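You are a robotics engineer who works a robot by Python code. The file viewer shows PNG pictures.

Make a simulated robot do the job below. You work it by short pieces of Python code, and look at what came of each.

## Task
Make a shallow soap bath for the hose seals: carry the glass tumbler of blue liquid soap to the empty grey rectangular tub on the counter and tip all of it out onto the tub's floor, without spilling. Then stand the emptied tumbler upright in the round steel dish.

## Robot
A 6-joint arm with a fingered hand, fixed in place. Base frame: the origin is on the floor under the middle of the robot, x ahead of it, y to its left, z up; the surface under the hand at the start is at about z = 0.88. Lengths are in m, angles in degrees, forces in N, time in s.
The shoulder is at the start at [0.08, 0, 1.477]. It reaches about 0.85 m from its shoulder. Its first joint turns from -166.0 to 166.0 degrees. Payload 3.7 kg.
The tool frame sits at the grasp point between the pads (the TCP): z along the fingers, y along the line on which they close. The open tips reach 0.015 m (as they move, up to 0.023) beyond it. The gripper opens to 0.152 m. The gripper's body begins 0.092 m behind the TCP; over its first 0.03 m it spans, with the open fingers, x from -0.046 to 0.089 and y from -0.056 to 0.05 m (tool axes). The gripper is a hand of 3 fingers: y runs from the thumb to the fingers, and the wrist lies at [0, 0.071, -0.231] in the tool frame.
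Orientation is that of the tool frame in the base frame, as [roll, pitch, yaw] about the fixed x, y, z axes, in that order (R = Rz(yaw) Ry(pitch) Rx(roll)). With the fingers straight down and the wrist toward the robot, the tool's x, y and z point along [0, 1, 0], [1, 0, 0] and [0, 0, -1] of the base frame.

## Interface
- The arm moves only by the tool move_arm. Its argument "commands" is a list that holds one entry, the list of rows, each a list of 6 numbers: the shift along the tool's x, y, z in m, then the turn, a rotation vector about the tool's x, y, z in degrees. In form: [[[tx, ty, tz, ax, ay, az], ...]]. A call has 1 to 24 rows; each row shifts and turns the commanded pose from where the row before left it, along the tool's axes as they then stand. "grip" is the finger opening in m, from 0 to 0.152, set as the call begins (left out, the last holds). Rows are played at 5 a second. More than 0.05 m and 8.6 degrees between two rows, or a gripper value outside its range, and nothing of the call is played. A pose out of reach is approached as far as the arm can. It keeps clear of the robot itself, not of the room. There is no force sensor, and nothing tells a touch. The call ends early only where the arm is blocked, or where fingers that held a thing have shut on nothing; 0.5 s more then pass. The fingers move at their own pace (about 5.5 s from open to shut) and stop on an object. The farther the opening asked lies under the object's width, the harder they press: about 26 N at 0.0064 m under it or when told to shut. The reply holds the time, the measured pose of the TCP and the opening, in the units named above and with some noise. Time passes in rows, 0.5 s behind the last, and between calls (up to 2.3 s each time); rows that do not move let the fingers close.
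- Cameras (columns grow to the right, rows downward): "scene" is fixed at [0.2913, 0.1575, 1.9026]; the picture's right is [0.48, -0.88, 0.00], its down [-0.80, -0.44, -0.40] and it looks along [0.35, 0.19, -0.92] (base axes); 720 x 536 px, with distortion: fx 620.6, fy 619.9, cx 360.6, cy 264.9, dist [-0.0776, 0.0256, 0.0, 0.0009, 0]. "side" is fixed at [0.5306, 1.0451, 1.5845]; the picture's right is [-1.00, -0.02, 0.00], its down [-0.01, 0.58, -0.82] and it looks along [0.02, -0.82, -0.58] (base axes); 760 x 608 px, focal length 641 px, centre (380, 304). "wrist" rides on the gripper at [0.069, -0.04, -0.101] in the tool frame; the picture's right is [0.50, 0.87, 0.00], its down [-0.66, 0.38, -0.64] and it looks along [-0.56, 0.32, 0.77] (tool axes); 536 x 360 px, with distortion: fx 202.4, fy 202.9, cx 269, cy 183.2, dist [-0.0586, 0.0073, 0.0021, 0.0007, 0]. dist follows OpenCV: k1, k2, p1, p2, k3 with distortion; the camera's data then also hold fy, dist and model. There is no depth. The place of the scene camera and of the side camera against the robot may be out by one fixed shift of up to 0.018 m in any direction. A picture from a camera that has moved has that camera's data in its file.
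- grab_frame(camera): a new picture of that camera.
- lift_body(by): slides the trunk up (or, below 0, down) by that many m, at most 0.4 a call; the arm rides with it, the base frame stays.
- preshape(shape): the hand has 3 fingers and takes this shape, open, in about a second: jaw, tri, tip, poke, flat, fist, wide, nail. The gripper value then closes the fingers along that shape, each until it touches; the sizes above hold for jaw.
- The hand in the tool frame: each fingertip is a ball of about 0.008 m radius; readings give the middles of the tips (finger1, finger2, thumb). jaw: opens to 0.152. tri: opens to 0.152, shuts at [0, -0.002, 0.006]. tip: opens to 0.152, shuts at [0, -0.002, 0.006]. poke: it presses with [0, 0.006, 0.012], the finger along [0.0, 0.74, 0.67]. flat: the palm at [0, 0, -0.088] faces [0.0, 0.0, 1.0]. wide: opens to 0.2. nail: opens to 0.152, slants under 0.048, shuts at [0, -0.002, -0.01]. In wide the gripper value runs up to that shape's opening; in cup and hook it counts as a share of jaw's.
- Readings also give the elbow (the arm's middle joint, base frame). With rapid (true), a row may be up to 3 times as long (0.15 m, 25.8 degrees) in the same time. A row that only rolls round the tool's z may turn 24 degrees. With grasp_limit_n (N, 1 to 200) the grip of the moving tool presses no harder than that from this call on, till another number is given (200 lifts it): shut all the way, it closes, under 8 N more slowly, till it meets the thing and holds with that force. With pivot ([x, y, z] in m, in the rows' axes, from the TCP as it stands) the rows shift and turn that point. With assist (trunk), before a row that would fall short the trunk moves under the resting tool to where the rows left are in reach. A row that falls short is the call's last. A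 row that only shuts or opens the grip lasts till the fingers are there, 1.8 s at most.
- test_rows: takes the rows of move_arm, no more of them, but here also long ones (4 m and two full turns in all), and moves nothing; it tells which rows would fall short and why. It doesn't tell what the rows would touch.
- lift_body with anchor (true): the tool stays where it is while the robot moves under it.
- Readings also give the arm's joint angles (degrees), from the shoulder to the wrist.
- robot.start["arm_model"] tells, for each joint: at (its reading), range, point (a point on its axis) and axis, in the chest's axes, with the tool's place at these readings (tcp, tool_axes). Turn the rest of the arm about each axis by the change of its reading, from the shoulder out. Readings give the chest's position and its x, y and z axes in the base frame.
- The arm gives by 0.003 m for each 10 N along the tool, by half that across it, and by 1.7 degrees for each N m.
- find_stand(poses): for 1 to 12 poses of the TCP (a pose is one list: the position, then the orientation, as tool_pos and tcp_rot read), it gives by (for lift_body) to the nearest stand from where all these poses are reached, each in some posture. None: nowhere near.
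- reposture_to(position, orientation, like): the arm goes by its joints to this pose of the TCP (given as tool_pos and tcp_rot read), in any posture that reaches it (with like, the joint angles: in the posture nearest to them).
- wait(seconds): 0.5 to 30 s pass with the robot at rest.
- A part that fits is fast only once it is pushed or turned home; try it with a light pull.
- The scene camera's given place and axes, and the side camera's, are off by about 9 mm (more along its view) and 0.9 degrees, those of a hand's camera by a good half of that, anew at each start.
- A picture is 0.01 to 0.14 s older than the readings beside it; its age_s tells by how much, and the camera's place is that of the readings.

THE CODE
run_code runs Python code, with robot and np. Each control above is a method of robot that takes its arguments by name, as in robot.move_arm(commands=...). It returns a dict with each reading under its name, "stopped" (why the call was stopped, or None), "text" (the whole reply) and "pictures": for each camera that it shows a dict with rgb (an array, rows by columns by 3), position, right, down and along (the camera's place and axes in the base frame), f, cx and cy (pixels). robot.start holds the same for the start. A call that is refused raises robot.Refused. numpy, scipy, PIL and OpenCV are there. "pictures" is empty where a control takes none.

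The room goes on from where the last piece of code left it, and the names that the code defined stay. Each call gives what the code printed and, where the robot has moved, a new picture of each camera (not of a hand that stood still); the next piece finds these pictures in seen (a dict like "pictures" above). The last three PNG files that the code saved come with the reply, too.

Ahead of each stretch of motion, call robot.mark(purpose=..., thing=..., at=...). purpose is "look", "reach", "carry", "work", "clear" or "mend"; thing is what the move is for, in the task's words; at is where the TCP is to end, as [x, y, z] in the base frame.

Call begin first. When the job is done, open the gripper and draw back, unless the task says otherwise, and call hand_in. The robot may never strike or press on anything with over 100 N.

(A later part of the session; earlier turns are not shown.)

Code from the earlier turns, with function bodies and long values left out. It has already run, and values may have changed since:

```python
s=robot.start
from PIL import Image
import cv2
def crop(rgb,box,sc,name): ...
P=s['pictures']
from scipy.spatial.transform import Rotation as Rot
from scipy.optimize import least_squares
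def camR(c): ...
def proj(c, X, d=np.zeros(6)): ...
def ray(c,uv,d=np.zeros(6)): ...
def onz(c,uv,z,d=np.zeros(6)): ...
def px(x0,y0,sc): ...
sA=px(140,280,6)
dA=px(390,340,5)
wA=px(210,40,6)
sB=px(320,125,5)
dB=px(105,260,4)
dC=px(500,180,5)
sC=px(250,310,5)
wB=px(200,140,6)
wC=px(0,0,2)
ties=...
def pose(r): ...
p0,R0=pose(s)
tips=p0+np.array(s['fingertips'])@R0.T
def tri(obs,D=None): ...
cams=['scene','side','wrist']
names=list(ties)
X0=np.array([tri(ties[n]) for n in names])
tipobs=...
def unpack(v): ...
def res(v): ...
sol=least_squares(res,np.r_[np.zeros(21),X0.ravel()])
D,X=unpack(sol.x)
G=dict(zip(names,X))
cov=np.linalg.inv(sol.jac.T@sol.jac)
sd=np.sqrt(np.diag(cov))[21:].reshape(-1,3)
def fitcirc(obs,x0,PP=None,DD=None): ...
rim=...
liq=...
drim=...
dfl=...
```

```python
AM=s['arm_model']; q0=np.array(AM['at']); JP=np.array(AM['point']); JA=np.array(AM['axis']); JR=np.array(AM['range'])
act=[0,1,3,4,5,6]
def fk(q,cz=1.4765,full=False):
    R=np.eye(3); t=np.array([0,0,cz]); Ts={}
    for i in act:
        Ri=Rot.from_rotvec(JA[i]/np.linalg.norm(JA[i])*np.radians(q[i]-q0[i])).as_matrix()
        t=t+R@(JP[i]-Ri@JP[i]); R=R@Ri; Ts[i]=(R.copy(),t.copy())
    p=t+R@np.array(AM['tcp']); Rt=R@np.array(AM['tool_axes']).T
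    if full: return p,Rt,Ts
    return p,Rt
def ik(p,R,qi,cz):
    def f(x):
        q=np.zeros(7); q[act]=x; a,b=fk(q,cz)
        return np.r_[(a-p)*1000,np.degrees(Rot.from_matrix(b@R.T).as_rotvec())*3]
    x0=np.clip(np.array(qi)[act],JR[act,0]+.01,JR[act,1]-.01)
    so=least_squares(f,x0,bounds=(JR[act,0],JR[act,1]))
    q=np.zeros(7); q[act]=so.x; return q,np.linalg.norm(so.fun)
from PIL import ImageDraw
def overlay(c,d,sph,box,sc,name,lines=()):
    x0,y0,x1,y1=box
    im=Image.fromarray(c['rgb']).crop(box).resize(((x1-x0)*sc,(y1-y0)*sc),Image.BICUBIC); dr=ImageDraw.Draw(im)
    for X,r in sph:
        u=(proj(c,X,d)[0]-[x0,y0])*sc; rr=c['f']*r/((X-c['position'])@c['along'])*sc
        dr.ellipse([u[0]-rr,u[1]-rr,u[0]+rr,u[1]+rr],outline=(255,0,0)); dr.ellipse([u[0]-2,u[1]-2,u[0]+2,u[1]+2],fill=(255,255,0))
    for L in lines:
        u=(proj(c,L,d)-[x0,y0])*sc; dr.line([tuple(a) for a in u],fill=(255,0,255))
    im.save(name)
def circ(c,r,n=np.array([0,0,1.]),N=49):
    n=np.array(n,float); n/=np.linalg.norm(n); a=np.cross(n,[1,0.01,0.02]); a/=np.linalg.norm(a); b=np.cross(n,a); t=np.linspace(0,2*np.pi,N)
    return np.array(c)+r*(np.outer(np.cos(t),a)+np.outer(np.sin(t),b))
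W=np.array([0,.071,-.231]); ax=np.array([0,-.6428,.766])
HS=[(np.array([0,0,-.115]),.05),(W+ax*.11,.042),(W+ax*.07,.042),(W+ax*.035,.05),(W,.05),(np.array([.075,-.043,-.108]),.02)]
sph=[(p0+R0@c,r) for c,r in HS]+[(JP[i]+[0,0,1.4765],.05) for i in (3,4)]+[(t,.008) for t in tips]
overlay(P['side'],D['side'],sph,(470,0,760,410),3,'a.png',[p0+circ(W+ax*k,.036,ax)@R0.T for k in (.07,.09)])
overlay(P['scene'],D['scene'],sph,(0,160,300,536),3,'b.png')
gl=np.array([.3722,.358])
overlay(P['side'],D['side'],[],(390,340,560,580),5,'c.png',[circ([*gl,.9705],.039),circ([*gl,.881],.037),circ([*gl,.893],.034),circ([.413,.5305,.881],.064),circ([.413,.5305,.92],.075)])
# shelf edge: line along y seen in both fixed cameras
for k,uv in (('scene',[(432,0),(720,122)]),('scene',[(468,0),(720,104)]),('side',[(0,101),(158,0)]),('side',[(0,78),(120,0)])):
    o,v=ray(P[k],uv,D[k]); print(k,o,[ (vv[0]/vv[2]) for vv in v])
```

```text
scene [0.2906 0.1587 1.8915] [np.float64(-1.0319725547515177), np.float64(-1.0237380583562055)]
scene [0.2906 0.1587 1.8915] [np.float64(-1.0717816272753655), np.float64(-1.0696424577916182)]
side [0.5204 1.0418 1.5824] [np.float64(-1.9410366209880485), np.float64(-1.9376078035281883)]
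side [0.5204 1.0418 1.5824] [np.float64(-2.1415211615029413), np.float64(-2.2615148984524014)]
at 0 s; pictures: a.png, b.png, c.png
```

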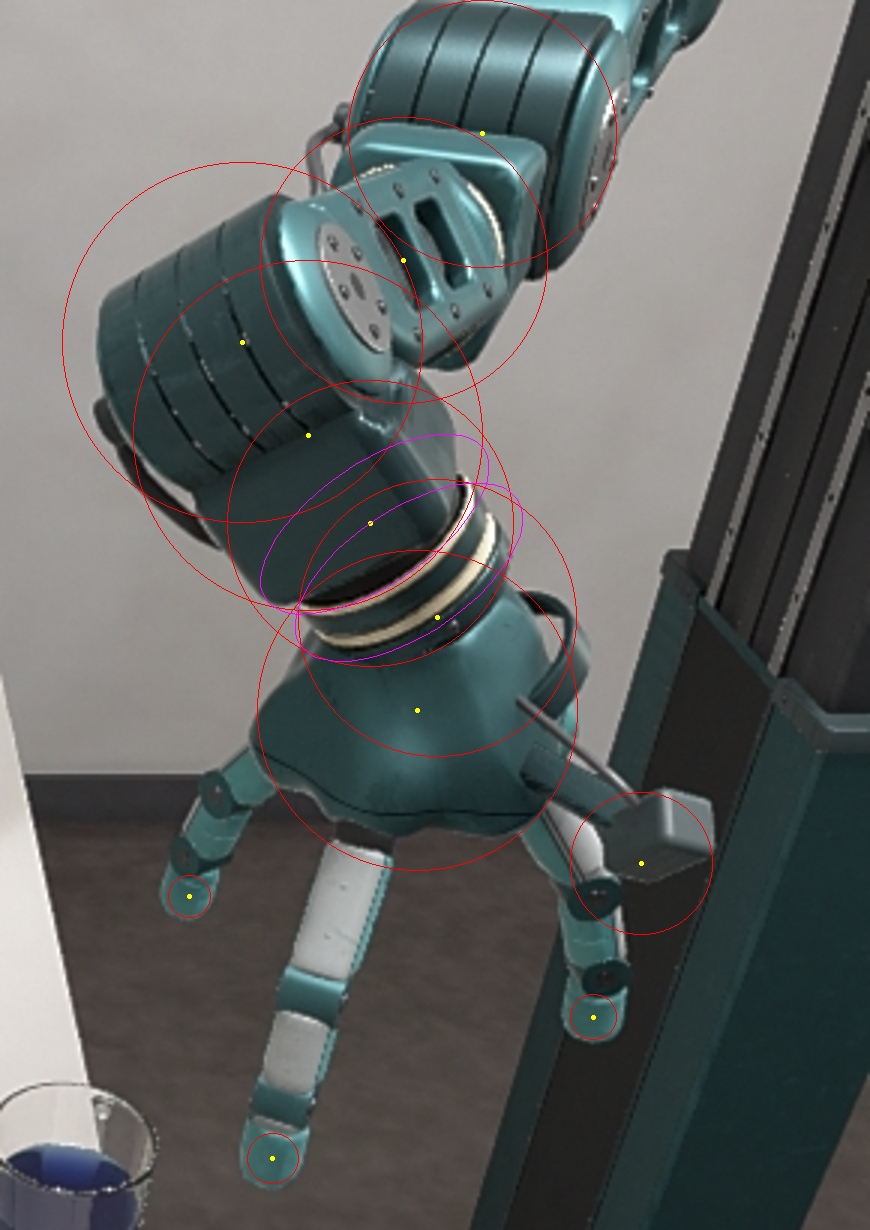

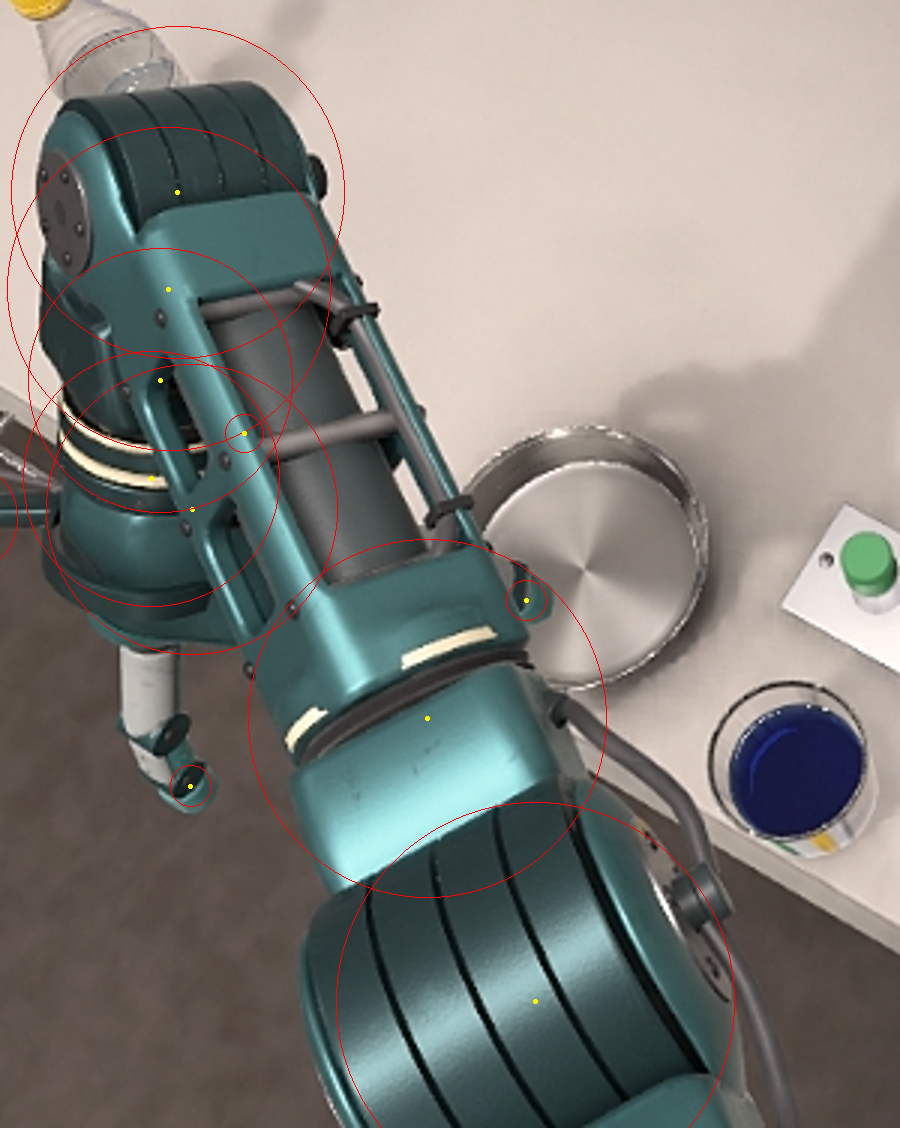

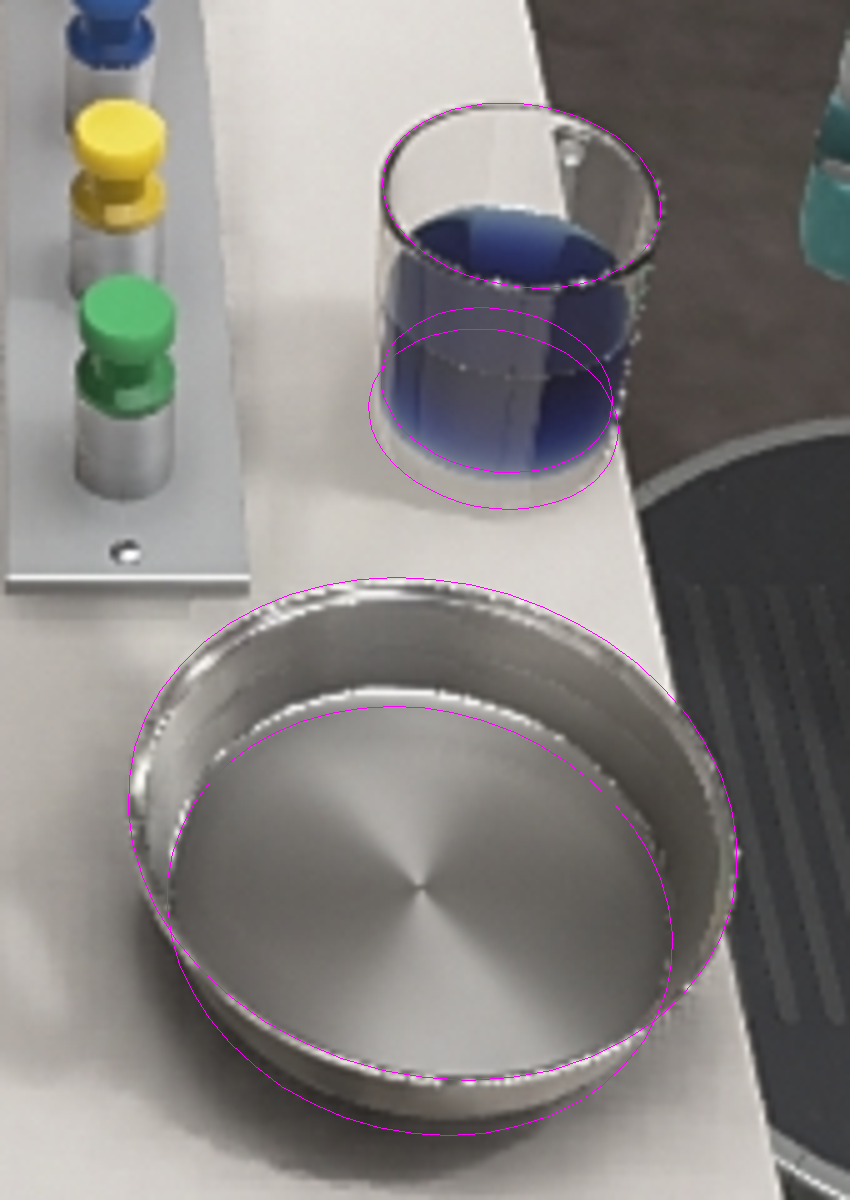

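```python
from scipy.interpolate import PchipInterpolator as PC
g=np.array([-.8660254,-.5,0]); ZR=-0.023; GH=0.0895; GR=0.040
LIP=g*0.039+[0,0,ZR]
def ori(psi,tau=0):
    return Rot.from_euler('z',psi,degrees=True).as_matrix()@Rot.from_euler('y',-tau,degrees=True).as_matrix()@Rot.from_euler('xyz',[180,0,30],degrees=True).as_matrix()
print(ori(0,90)@g,ori(0,90)[:,2],np.abs(ori(60)-R0).max())
tc=np.mean([G['tub%d'%i] for i in (1,2,3,4)],0); ta=np.radians(-5.75); tu=np.array([np.cos(ta),np.sin(ta),0]); tv=np.array([-np.sin(ta),np.cos(ta),0])
def tl(X): return np.c_[(X-tc)@tu,(X-tc)@tv]
print(tc,'inner',tl(onz(P['scene'],[sB(380,843),sB(820,232),sB(390,340),sB(840,680)],tc[2],D['scene'])),'outer',tl(onz(P['scene'],[sB(365,882),sB(835,205),sB(365,355),sB(870,700)],tc[2],D['scene'])))
print('floor',tl(onz(P['scene'],[sB(578,303),sB(940,512),sB(232,750)],0.885,D['scene'])))
def rect(a,b,z,n=60):
    t=np.linspace(-1,1,n); o=np.ones(n); uv=np.r_[np.c_[t*a,o*b],np.c_[o*a,-t*b],np.c_[-t*a,-o*b],np.c_[-o*a,t*b]]
    Q=tc+np.outer(uv[:,0],tu)+np.outer(uv[:,1],tv); Q[:,2]=z; return Q
TUB=np.vstack([rect(.138+e,.088+e,.9985) for e in (0,.007,.014)]+[rect(.138-.012*k,.088-.012*k,.9985-.113*k) for k in np.linspace(0,1,15)]+[rect(.126*k,.076*k,.886,20) for k in np.linspace(0,1,15)])
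BUT=np.vstack([circ(G[n],.013,N=9) for n in ('green','yellow','blue','red')])
from scipy.spatial import cKDTree
KT=cKDTree(np.vstack([TUB,BUT]))
FD=[np.array([.866,.5,0]),np.array([-.866,.5,0]),np.array([0,-1,0])]
FS=[(d*r+[0,0,z],.012) for d in FD for r,z in ((.047,.014),(.053,-.007),(.056,-.035),(.049,-.065),(.042,-.09))]
GP=np.vstack([circ([0,0,ZR+GH*k],GR,N=25) for k in np.linspace(0,1,7)])
def clear(p,R,q,cz):
    a=min(KT.query(p+R@c)[0]-r for c,r in HS+FS); b=KT.query(p+GP@R.T)[0].min()
    _,_,Ts=fk(q,cz,True); e=Ts[3][1]+Ts[3][0]@JP[3]; f=Ts[4][1]+Ts[4][0]@JP[4]; w=p+R@W
    c=min(KT.query(f+(w-f)*k)[0]-.05 for k in np.linspace(0,1,6))
    return a,b,c,min(e[2],f[2])
def fromlip(x,z,psi,tau,v=0):
    L=np.array([x,tc[1]+(x-tc[0])*np.tan(ta)+v,z]); return [*(L-ori(psi,tau)@LIP),psi,tau]
def check(K,cz,q):
    for k in K:
        p=np.array(k[:3]);R=ori(*k[3:]); q,e=ik(p,R,q,cz)
        print(np.round(k,3),'lip',np.round(p+R@LIP,3),np.round(q[act]),'err %.1f'%e,np.round(clear(p,R,q,cz),3))
    return q
K=[[*gl,1.0,-10,0],[*gl,.9475,-10,0],[*gl,1.0,-10,0],[.42,.345,1.05,-10,4],[.52,.31,1.09,-9,14],[.62,.275,1.10,-7,22],fromlip(.66,1.065,-6,30),fromlip(.708,1.0,-6,42),fromlip(.735,.985,-6,55),fromlip(.745,.99,-6,70),fromlip(.745,1.01,-6,82),fromlip(.745,1.03,-6,90),fromlip(.745,1.055,-6,100),fromlip(.745,1.08,-6,110),fromlip(.745,1.105,-6,120),[.413,.5305,1.02,-30,0],[.413,.5305,.955,-30,0]]
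for cz in (1.31,):
    print(cz); check(K,cz,np.array([-45,50,0,90,45,-100,0]))
```

```text
[-0.  0. -1.] [ 1. -0. -0.] 2.4492935982947064e-16
[0.7579 0.2546 0.9984] inner [[-0.1341  0.0014]
 [ 0.1372 -0.0007]
 [ 0.0182  0.0964]
 [-0.0049 -0.0887]] outer [[-0.1475 -0.0018]
 [ 0.1496  0.0004]
 [ 0.0086  0.1001]
 [-0.0055 -0.1001]]
floor [[ 0.1323  0.0771]
 [ 0.1324 -0.0789]
 [-0.0934  0.0818]]
1.31
[  0.372   0.358   1.    -10.      0.   ] lip [0.334 0.365 1.023] [ -43.   37.  102.   41. -114.  138.] err 0.0 [0.059 0.062 0.169 1.057]
[  0.372   0.358   0.948 -10.      0.   ] lip [0.334 0.365 0.97 ] [ -43.   31.   99.   38. -108.  132.] err 0.0 [0.044 0.062 0.157 1.037]
[  0.372   0.358   1.    -10.      0.   ] lip [0.334 0.365 1.023] [ -43.   37.  102.   41. -114.  138.] err 0.0 [0.059 0.062 0.169 1.057]
[  0.42    0.345   1.05  -10.      4.   ] lip [0.38  0.352 1.07 ] [ -38.   43.  100.   42. -115.  136.] err 16.2 [0.081 0.041 0.171 1.084]
[ 0.52  0.31  1.09 -9.   14.  ] lip [0.477 0.317 1.103] [ -31.   52.   90.   36. -115.  121.] err 17.3 [0.086 0.051 0.188 1.128]
[ 0.62   0.275  1.1   -7.    22.   ] lip [0.576 0.28  1.107] [ -25.   60.   73.   31. -112.  102.] err 0.0 [0.068 0.025 0.207 1.172]
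[ 0.705  0.26   1.065 -6.    30.   ] lip [0.66  0.264 1.065] [-21.  65.  52.  27. -93.  85.] err 0.0 [0.051 0.048 0.192 1.196]
[ 0.752  0.255  1.009 -6.    42.   ] lip [0.708 0.26  1.   ] [-21.  61.  44.  23. -73.  74.] err 0.0 [0.03  0.043 0.143 1.16 ]
[ 0.776  0.253  1.004 -6.    55.   ] lip [0.735 0.257 0.985] [-22.  55.  48.  19. -61.  68.] err 0.0 [0.028 0.042 0.112 1.126]
[ 0.78   0.252  1.019 -6.    70.   ] lip [0.745 0.256 0.99 ] [-23.  47.  58.  14. -50.  64.] err 0.0 [0.028 0.047 0.086 1.087]
[ 0.773  0.253  1.045 -6.    82.   ] lip [0.745 0.256 1.01 ] [-25.  41.  65.  10. -41.  61.] err 0.0 [0.024 0.056 0.078 1.065]
[ 0.768  0.253  1.069 -6.    90.   ] lip [0.745 0.256 1.03 ] [-26.  39.  68.   7. -35.  59.] err 0.0 [0.028 0.069 0.077 1.055]
[  0.761   0.254   1.097  -6.    100.   ] lip [0.745 0.256 1.055] [-26.  37.  69.   5. -26.  55.] err 0.0 [0.032 0.09  0.073 1.045]
[  0.753   0.255   1.125  -6.    110.   ] lip [0.745 0.256 1.08 ] [-26.  36.  67.   5. -16.  49.] err 0.0 [0.034 0.109 0.065 1.038]
[  0.745   0.256   1.15   -6.    120.   ] lip [0.745 0.256 1.105] [-26.  36.  64.  25.  -4.  24.] err 0.0 [0.035 0.13  0.053 1.035]
[  0.413   0.53    1.02  -30.      0.   ] lip [0.379 0.55  1.043] [-54.  61.  54.  22. -81. 147.] err 0.0 [0.116 0.112 0.225 1.174]
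[  0.413   0.53    0.955 -30.      0.   ] lip [0.379 0.55  0.978] [-54.  57.  47.  23. -72. 143.] err 0.0 [0.099 0.112 0.191 1.141]
at 0 s; pictures: none, as the robot has not moved
```

```python
K=[[*gl,1.04,-20,0],[*gl,.9475,-20,0],[*gl,1.0,-20,0],[.42,.347,1.05,-20,1],[.52,.315,1.09,-17,7],[.61,.28,1.105,-12,17],fromlip(.66,1.07,-7,30),fromlip(.708,1.005,-4,42),fromlip(.735,.985,-2,55),fromlip(.745,.985,0,70),fromlip(.745,1.005,0,82),fromlip(.745,1.022,0,90),fromlip(.745,1.045,0,100),fromlip(.745,1.068,0,110),fromlip(.745,1.092,0,120),[.413,.5305,1.02,-25,0],[.413,.5305,.955,-25,0]]
for cz in (1.335,1.35):
    print(cz); check(K,cz,np.array([-45,50,0,90,45,-100,0]))
print('approach')
q=q0.copy()
for u in np.linspace(0,1,9):
    p=p0+(np.array([*gl,1.145])-p0)*u; q,e=ik(p,ori(60-80*u),q,1.4765); print(np.round(q[act]),round(e,1))
```

```text
1.335
[  0.372   0.358   1.04  -20.      0.   ] lip [0.336 0.371 1.063] [ -43.   37.  106.   36. -113.  147.] err 0.0 [0.088 0.067 0.194 1.084]
[  0.372   0.358   0.948 -20.      0.   ] lip [0.336 0.371 0.97 ] [ -43.   28.   99.   33. -100.  137.] err 0.0 [0.046 0.062 0.172 1.049]
[  0.372   0.358   1.    -20.      0.   ] lip [0.336 0.371 1.023] [ -43.   33.  104.   34. -108.  143.] err 0.0 [0.062 0.062 0.184 1.066]
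[  0.42    0.347   1.05  -20.      1.   ] lip [0.383 0.36  1.072] [ -39.   41.   99.   37. -113.  142.] err 0.0 [0.077 0.04  0.186 1.102]
[  0.52    0.315   1.09  -17.      7.   ] lip [0.48  0.327 1.108] [ -31.   53.   84.   36. -114.  127.] err 0.0 [0.082 0.053 0.206 1.157]
[  0.61    0.28    1.105 -12.     17.   ] lip [0.567 0.289 1.116] [ -25.   60.   70.   32. -109.  108.] err 0.0 [0.075 0.034 0.221 1.194]
[ 0.705  0.259  1.07  -7.    30.   ] lip [0.66  0.264 1.07 ] [-21.  63.  51.  26. -91.  85.] err 0.0 [0.054 0.048 0.202 1.211]
[ 0.752  0.257  1.014 -4.    42.   ] lip [0.708 0.26  1.005] [-21.  60.  40.  24. -71.  70.] err 0.0 [0.03  0.042 0.153 1.177]
[ 0.776  0.255  1.004 -2.    55.   ] lip [0.735 0.257 0.985] [-21.  55.  43.  24. -58.  60.] err 0.0 [0.027 0.038 0.114 1.142]
[ 0.78   0.256  1.014  0.    70.   ] lip [0.745 0.256 0.985] [-21.  46.  53.  24. -47.  52.] err 0.0 [0.026 0.038 0.08  1.099]
[ 0.773  0.256  1.04   0.    82.   ] lip [0.745 0.256 1.005] [-23.  40.  61.  23. -39.  47.] err 0.0 [0.02  0.046 0.07  1.075]
[ 0.768  0.256  1.061  0.    90.   ] lip [0.745 0.256 1.022] [-23.  37.  63.  24. -32.  41.] err 0.0 [0.021 0.061 0.066 1.064]
[  0.761   0.256   1.087   0.    100.   ] lip [0.745 0.256 1.045] [-24.  35.  64.  29. -22.  31.] err 0.0 [0.022 0.083 0.06  1.054]
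[  0.753   0.256   1.113   0.    110.   ] lip [0.745 0.256 1.068] [-24.  34.  62.  50. -13.   5.] err 0.0 [0.022 0.099 0.051 1.047]
[  0.745   0.256   1.137   0.    120.   ] lip [0.745 0.256 1.092] [-24.  35.  57. 109. -11. -60.] err 0.0 [0.022 0.119 0.039 1.045]
[  0.413   0.53    1.02  -25.      0.   ] lip [0.378 0.547 1.043] [-67.  80.   2. 164.  50. -14.] err 93.2 [0.119 0.112 0.264 1.261]
[  0.413   0.53    0.955 -25.      0.   ] lip [0.378 0.547 0.978] [-66.  73.   2. 164.  41. -12.] err 87.7 [0.103 0.112 0.202 1.214]
1.35
[  0.372   0.358   1.04  -20.      0.   ] lip [0.336 0.371 1.063] [ -43.   35.  105.   35. -111.  145.] err 0.0 [0.088 0.067 0.201 1.092]
[  0.372   0.358   0.948 -20.      0.   ] lip [0.336 0.371 0.97 ] [-43.  26.  98.  33. -98. 136.] err 0.0 [0.046 0.062 0.176 1.06 ]
[  0.372   0.358   1.    -20.      0.   ] lip [0.336 0.371 1.023] [ -43.   31.  103.   34. -106.  141.] err 0.0 [0.062 0.062 0.192 1.076]
[  0.42    0.347   1.05  -20.      1.   ] lip [0.383 0.36  1.072] [ -39.   40.   98.   36. -111.  140.] err 0.0 [0.077 0.04  0.192 1.11 ]
[  0.52    0.315   1.09  -17.      7.   ] lip [0.48  0.327 1.108] [ -31.   51.   83.   36. -112.  126.] err 0.0 [0.082 0.053 0.211 1.164]
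[  0.61    0.28    1.105 -12.     17.   ] lip [0.567 0.289 1.116] [ -25.   58.   70.   31. -108.  107.] err 0.0 [0.075 0.034 0.226 1.2  ]
[ 0.705  0.259  1.07  -7.    30.   ] lip [0.66  0.264 1.07 ] [-21.  62.  50.  26. -89.  84.] err 0.0 [0.054 0.048 0.207 1.219]
[ 0.752  0.257  1.014 -4.    42.   ] lip [0.708 0.26  1.005] [-21.  60.  37.  25. -68.  68.] err 0.0 [0.03  0.042 0.156 1.187]
[ 0.776  0.255  1.004 -2.    55.   ] lip [0.735 0.257 0.985] [-21.  55.  39.  25. -55.  59.] err 0.0 [0.027 0.038 0.116 1.153]
[ 0.78   0.256  1.014  0.    70.   ] lip [0.745 0.256 0.985] [-21.  46.  50.  25. -44.  50.] err 0.0 [0.026 0.038 0.08  1.109]
[ 0.773  0.256  1.04   0.    82.   ] lip [0.745 0.256 1.005] [-23.  40.  58.  24. -36.  44.] err 0.0 [0.02  0.046 0.07  1.085]
[ 0.768  0.256  1.061  0.    90.   ] lip [0.745 0.256 1.022] [-23.  37.  60.  26. -29.  39.] err 0.0 [0.021 0.061 0.066 1.074]
[  0.761   0.256   1.087   0.    100.   ] lip [0.745 0.256 1.045] [-24.  35.  61.  34. -20.  26.] err 0.0 [0.022 0.083 0.06  1.064]
[  0.753   0.256   1.113   0.    110.   ] lip [0.745 0.256 1.068] [-24.  34.  58.  63. -11.  -8.] err 0.0 [0.022 0.099 0.051 1.058]
[  0.745   0.256   1.137   0.    120.   ] lip [0.745 0.256 1.092] [-24.  36.  53. 125. -13. -75.] err 0.0 [0.022 0.119 0.039 1.057]
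[  0.413   0.53    1.02  -25.      0.   ] lip [0.378 0.547 1.043] [-66.  78.   2. 164.  48. -13.] err 92.1 [0.119 0.112 0.264 1.265]
[  0.413   0.53    0.955 -25.      0.   ] lip [0.378 0.547 0.978] [-66.  72.   2. 164.  38. -12.] err 86.3 [0.103 0.112 0.202 1.218]
approach
[ -59.   72.   25.   38. -115.   70.] 0.0
[ -57.   67.   34.   41. -115.   82.] 10.5
[ -55.   58.   53.   45. -115.   96.] 15.2
[ -53.   51.   69.   46. -115.  107.] 10.9
[ -51.   46.   79.   46. -115.  115.] 3.5
[ -49.   42.   87.   44. -114.  123.] 0.0
[ -47.   39.   93.   41. -112.  130.] 0.0
[ -45.   36.   99.   38. -110.  137.] 0.0
[ -43.   33.  104.   34. -108.  143.] 0.0
at 0 s; pictures: none, as the robot has not moved
```

```python
cmd=[p0.copy(),R0.copy()]
def mkrows(poses,start=None):
    p,R=start or cmd; rows=[]
    for pn,Rn in poses:
        rows.append([float(a) for a in np.r_[R.T@(pn-p),np.degrees(Rot.from_matrix(R.T@Rn).as_rotvec())]]); p,R=pn,Rn
    return rows
def toposes(K): return [(np.array(k[:3],float),ori(*k[3:])) for k in K]
def stats(rows):
    a=np.array(rows); print(len(a),'steps',np.round(np.linalg.norm(a[:,:3],axis=1),3),np.round(np.linalg.norm(a[:,3:],axis=1),1))
def go(poses,**kw):
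    global cmd,last
    last=robot.move_arm(commands=[mkrows(poses)],**kw); cmd=[poses[-1][0].copy(),poses[-1][1].copy()]
    print(last['text']); p,R=pose(last); print('stopped',last['stopped'],'err',p-cmd[0],np.degrees(Rot.from_matrix(R@cmd[1].T).as_rotvec()))
    return last
def ease(n,a=3,b=3):
    w=np.array([min(1,(i+1)/(a+1),(n-i)/(b+1)) for i in range(n)]); return np.cumsum(w)/w.sum()
u=ease(13,2,3)
KA=[[*(p0[:2]+(gl-p0[:2])*t**1.25),p0[2]+(1.0825-p0[2])*t,60-80*t,0] for t in u]
check(KA,1.4765,q0); rows=mkrows(toposes(KA)); stats(rows)
print(robot.test_rows(commands=[rows])['text'])
```

```text
[ 0.317  0.513  1.169 57.46   0.   ] lip [0.296 0.48  1.192] [ -59.   70.   28.   39. -115.   73.] err 1.1 [0.247 0.221 0.406 1.373]
[ 0.319  0.507  1.164 52.381  0.   ] lip [0.295 0.476 1.187] [ -58.   67.   35.   40. -115.   79.] err 3.3 [0.241 0.213 0.392 1.356]
[ 0.323  0.495  1.155 44.762  0.   ] lip [0.295 0.468 1.178] [ -57.   60.   48.   43. -115.   89.] err 3.7 [0.232 0.2   0.368 1.33 ]
[ 0.328  0.482  1.146 37.143  0.   ] lip [0.296 0.458 1.169] [ -55.   54.   59.   44. -115.   97.] err 0.0 [0.223 0.186 0.346 1.306]
[ 0.333  0.468  1.138 29.524  0.   ] lip [0.299 0.449 1.161] [ -54.   50.   66.   44. -113.  104.] err 0.0 [0.213 0.172 0.331 1.284]
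[ 0.338  0.453  1.129 21.905  0.   ] lip [0.302 0.438 1.152] [ -53.   46.   73.   44. -111.  110.] err 0.0 [0.194 0.158 0.318 1.265]
[ 0.344  0.437  1.121 14.286  0.   ] lip [0.306 0.427 1.144] [ -51.   42.   79.   43. -109.  116.] err 0.0 [0.176 0.144 0.308 1.247]
[0.35  0.42  1.112 6.667 0.   ] lip [0.311 0.416 1.135] [ -49.   39.   84.   41. -107.  121.] err 0.0 [0.16  0.13  0.297 1.231]
[ 0.356  0.403  1.104 -0.952  0.   ] lip [0.317 0.404 1.127] [ -48.   35.   89.   39. -105.  126.] err 0.0 [0.145 0.117 0.288 1.217]
[ 0.362  0.385  1.095 -8.571  0.   ] lip [0.324 0.391 1.118] [ -46.   32.   93.   37. -103.  130.] err 0.0 [0.134 0.105 0.281 1.205]
[  0.367   0.372   1.089 -14.286   0.   ] lip [0.329 0.381 1.112] [ -45.   29.   96.   35. -101.  133.] err 0.0 [0.128 0.098 0.277 1.196]
[  0.371   0.363   1.085 -18.095   0.   ] lip [0.333 0.375 1.108] [ -44.   28.   98.   34. -100.  136.] err 0.0 [0.126 0.093 0.276 1.191]
[  0.372   0.358   1.082 -20.      0.   ] lip [0.336 0.371 1.106] [-43.  27.  99.  33. -99. 137.] err 0.0 [0.123 0.091 0.275 1.189]
13 steps [0.004 0.009 0.015 0.016 0.017 0.018 0.019 0.02  0.02  0.021 0.016 0.011 0.005] [2.5 5.1 7.6 7.6 7.6 7.6 7.6 7.6 7.6 7.6 5.7 3.8 1.9]
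would fall short: row 2, 3 (row 2: joint 5 at its end (1 is at the shoulder); short by 0.009 m and 5.0 degrees; another posture of the arm reaches the last pose; with assist the robot looks for a place from which the rows are in reach)
fingertips at the last pose, as now bent (base frame): [[0.452, 0.329, 1.077], [0.308, 0.304, 1.077], [0.358, 0.441, 1.077]]
at 0 s; pictures: scene, wrist, side
```

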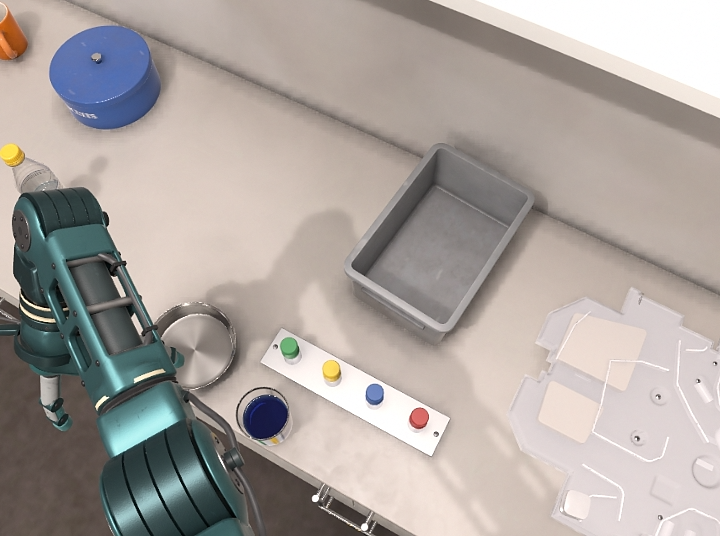

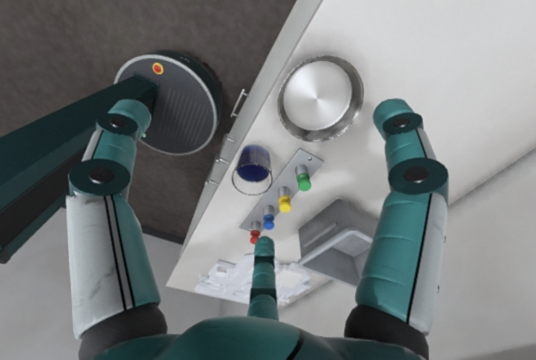

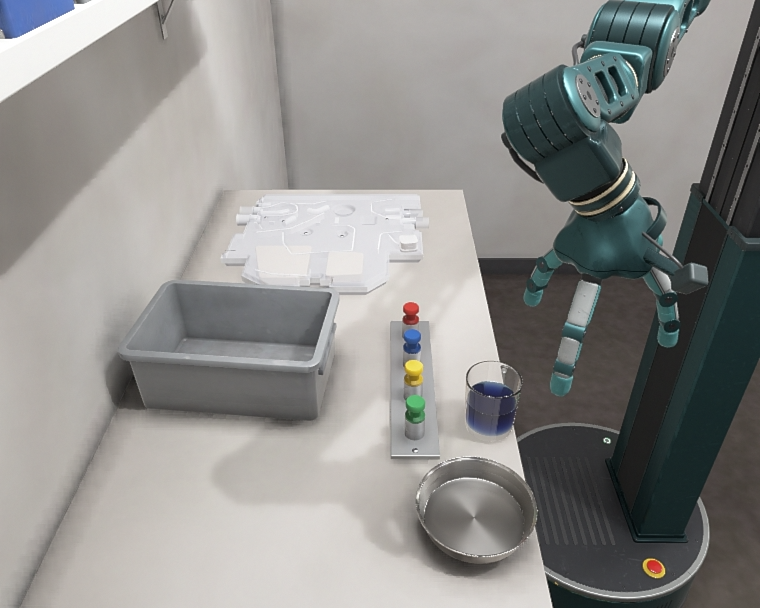

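```python
KA=[[*(p0[:2]+(gl-p0[:2])*t**1.3),p0[2]+(1.0825-p0[2])*(1-(1-t)**2),60-80*t,0] for t in u]
check(KA,1.4765,q0); rows=mkrows(toposes(KA)); stats(rows)
print(robot.test_rows(commands=[rows])['text'])
K=[[*gl,.9475,-20,0],[*gl,1.0,-20,0],[.42,.347,1.05,-20,2],[.52,.315,1.09,-17,9],[.61,.28,1.105,-12,18],fromlip(.66,1.07,-8,30),fromlip(.708,1.005,-6,42),fromlip(.735,.985,-6,55),fromlip(.745,.985,-6,70),fromlip(.745,1.005,-6,82),fromlip(.745,1.022,-6,90),fromlip(.745,1.045,-6,100),fromlip(.745,1.068,-6,110),fromlip(.745,1.08,-6,115),fromlip(.70,1.09,-6,70),[.61,.30,1.11,-12,25],[.413,.5305,1.02,-25,0],[.413,.5305,.955,-25,0]]
KK=[KA[2],KA[5]]+[[k[0],k[1],k[2]+.135,k[3],k[4]] for k in K]
print(robot.test_rows(commands=[mkrows(toposes(KK))])['text'])
```

```text
[ 0.316  0.513  1.167 57.46   0.   ] lip [0.295 0.48  1.19 ] [ -59.   70.   29.   39. -115.   73.] err 0.5 [0.245 0.219 0.404 1.369]
[ 0.318  0.507  1.156 52.381  0.   ] lip [0.295 0.477 1.179] [ -58.   65.   37.   40. -115.   79.] err 0.8 [0.236 0.208 0.385 1.348]
[ 0.322  0.497  1.141 44.762  0.   ] lip [0.295 0.469 1.164] [ -57.   59.   48.   42. -114.   88.] err 0.0 [0.222 0.192 0.36  1.32 ]
[ 0.327  0.484  1.128 37.143  0.   ] lip [0.296 0.46  1.151] [ -56.   54.   56.   43. -113.   95.] err 0.0 [0.21  0.175 0.339 1.298]
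[ 0.332  0.47   1.117 29.524  0.   ] lip [0.298 0.451 1.14 ] [ -54.   49.   64.   43. -110.  101.] err 0.0 [0.198 0.159 0.323 1.279]
[ 0.337  0.455  1.107 21.905  0.   ] lip [0.301 0.44  1.13 ] [ -53.   45.   70.   43. -108.  107.] err 0.0 [0.178 0.144 0.31  1.259]
[ 0.343  0.439  1.099 14.286  0.   ] lip [0.305 0.429 1.122] [ -51.   41.   76.   42. -106.  113.] err 0.0 [0.159 0.13  0.3   1.241]
[0.349 0.422 1.092 6.667 0.   ] lip [0.31  0.418 1.115] [ -50.   37.   82.   40. -104.  119.] err 0.0 [0.144 0.117 0.289 1.226]
[ 0.355  0.405  1.088 -0.952  0.   ] lip [0.316 0.405 1.111] [ -48.   34.   87.   39. -103.  124.] err 0.0 [0.132 0.106 0.282 1.213]
[ 0.362  0.386  1.084 -8.571  0.   ] lip [0.323 0.392 1.107] [ -46.   31.   92.   36. -101.  129.] err 0.0 [0.124 0.098 0.278 1.202]
[  0.367   0.372   1.083 -14.286   0.   ] lip [0.329 0.382 1.106] [ -45.   29.   95.   35. -100.  133.] err 0.0 [0.123 0.093 0.276 1.195]
[  0.37    0.363   1.083 -18.095   0.   ] lip [0.333 0.375 1.106] [-44.  28.  98.  34. -99. 135.] err 0.0 [0.124 0.091 0.275 1.191]
[  0.372   0.358   1.082 -20.      0.   ] lip [0.336 0.371 1.106] [-43.  27.  99.  33. -99. 137.] err 0.0 [0.123 0.091 0.275 1.189]
13 steps [0.006 0.012 0.019 0.019 0.019 0.019 0.019 0.019 0.019 0.02  0.015 0.01  0.005] [2.5 5.1 7.6 7.6 7.6 7.6 7.6 7.6 7.6 7.6 5.7 3.8 1.9]
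every row is in reach
fingertips at the last pose, as now bent (base frame): [[0.452, 0.329, 1.077], [0.308, 0.304, 1.077], [0.358, 0.441, 1.077]]
would fall short: row 16 (row 16: the arm can't take that pose from this posture; short by 0.003 m and 1.0 degrees; another posture of the arm reaches the last pose; with assist the robot looks for a place from which the rows are in reach)
fingertips at the last pose, as now bent (base frame): [[0.49, 0.495, 1.084], [0.345, 0.482, 1.085], [0.406, 0.614, 1.084]]
at 0 s; pictures: scene, wrist, side
```

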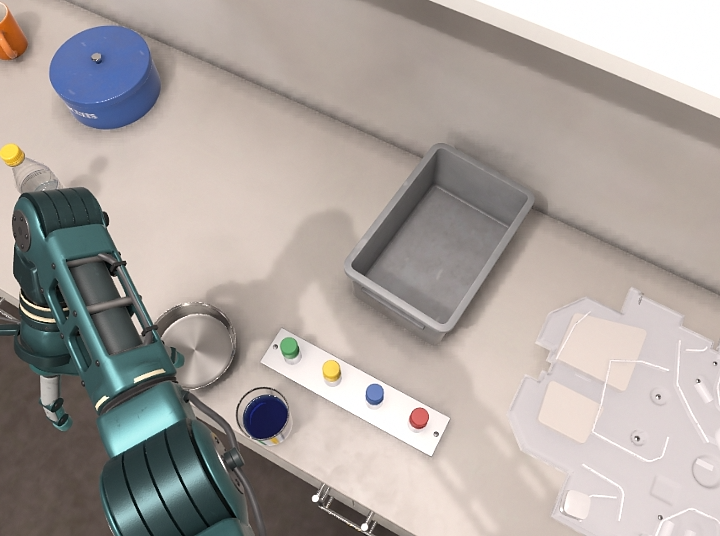

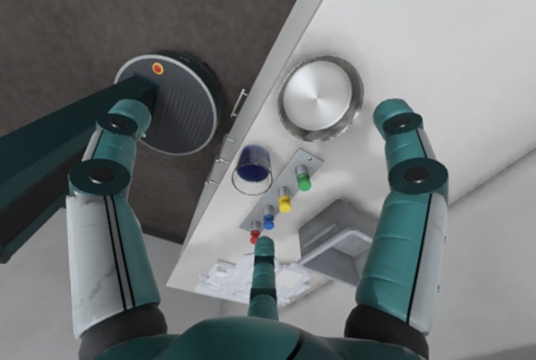

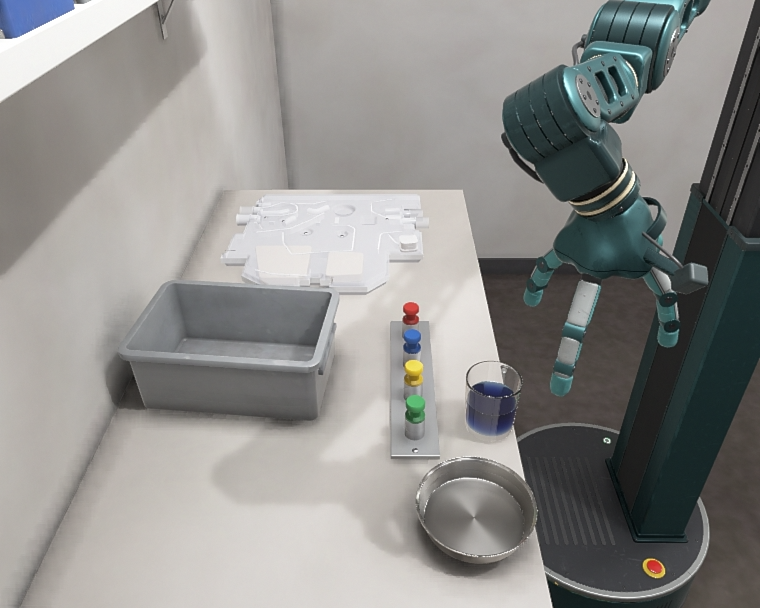

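```python
robot.mark(purpose="reach",thing="glass tumbler of blue liquid soap",at=[float(gl[0]),float(gl[1]),0.9475])
r=go(toposes(KA),grip=0.112)
```

```text
t: 3.1
tool_pos: [0.3736, 0.3577, 1.0828]
tcp_rot: [180.0, 0.1, 9.9]
finger_gap: 0.1069
shape: jaw
fingertips: [[0.0564, 0.0319, 0.0059], [-0.0557, 0.0321, 0.0061], [0.0001, -0.0637, 0.0062]]
joint angles: [-43.3, 27.2, 0.0, 98.6, 32.9, -99.2, 136.7]
elbow: [0.216, 0.1299, 1.1874]
joints allow a turn about the tool's z of: [40.0, -30.0]
trunk travel left (down, up): [-0.837, 0.003]
chest position: [0.0001, 0.0001, 1.4765]
chest axes: [[1.0, 0.0, 0.0], [0.0, 1.0, -0.0001], [0.0, 0.0001, 1.0]]
stopped None err [ 0.0014 -0.0003  0.0003] [-0.0173  0.0985 -0.1   ]
at 3 s; pictures: scene, wrist, side
```

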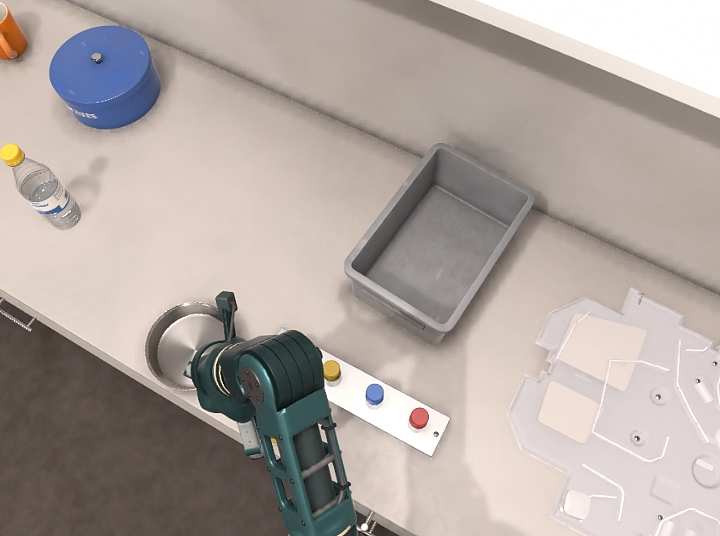

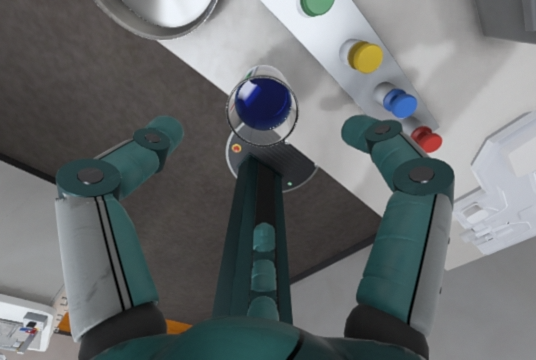

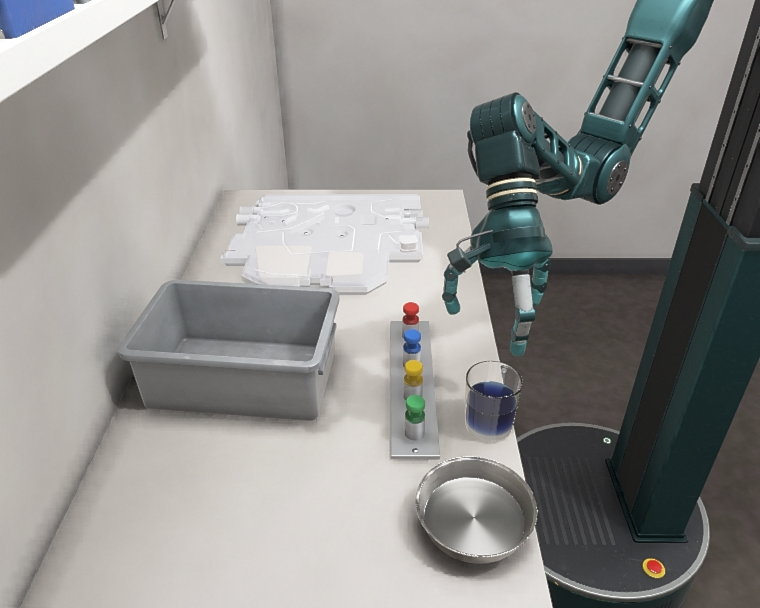

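```python
S1=dict(seen); r1=r; p1,R1=pose(r); tips1=p1+np.array(r['fingertips'])@R1.T
print(R1.T@(S1['wrist']['position']-p1), R0.T@(P['wrist']['position']-p0))
overlay(S1['wrist'],D['wrist'],[(t,.008) for t in tips1]+[(G[n],.013) for n in ('green','yellow','blue','red')],(80,0,460,270),3,'a.png',[circ([*gl,.9705],.039),circ([*gl,.933],.0357),circ([.413,.5305,.92],.075)])
FS=[(d*r+[0,0,z],.011) for d in FD for r,z in ((.064,.006),(.062,-.018),(.075,-.045),(.058,-.07),(.042,-.093))]
overlay(S1['side'],D['side'],[(p1+R1@c,rr) for c,rr in FS+HS],(420,80,600,380),4,'b.png')
crop(S1['wrist']['rgb'],(210,55,320,155),9,'c.png')
```

```text
[ 0.068  -0.0402 -0.1006] [ 0.0701 -0.0392 -0.1016]
at 3 s; pictures: a.png, b.png, c.png
```

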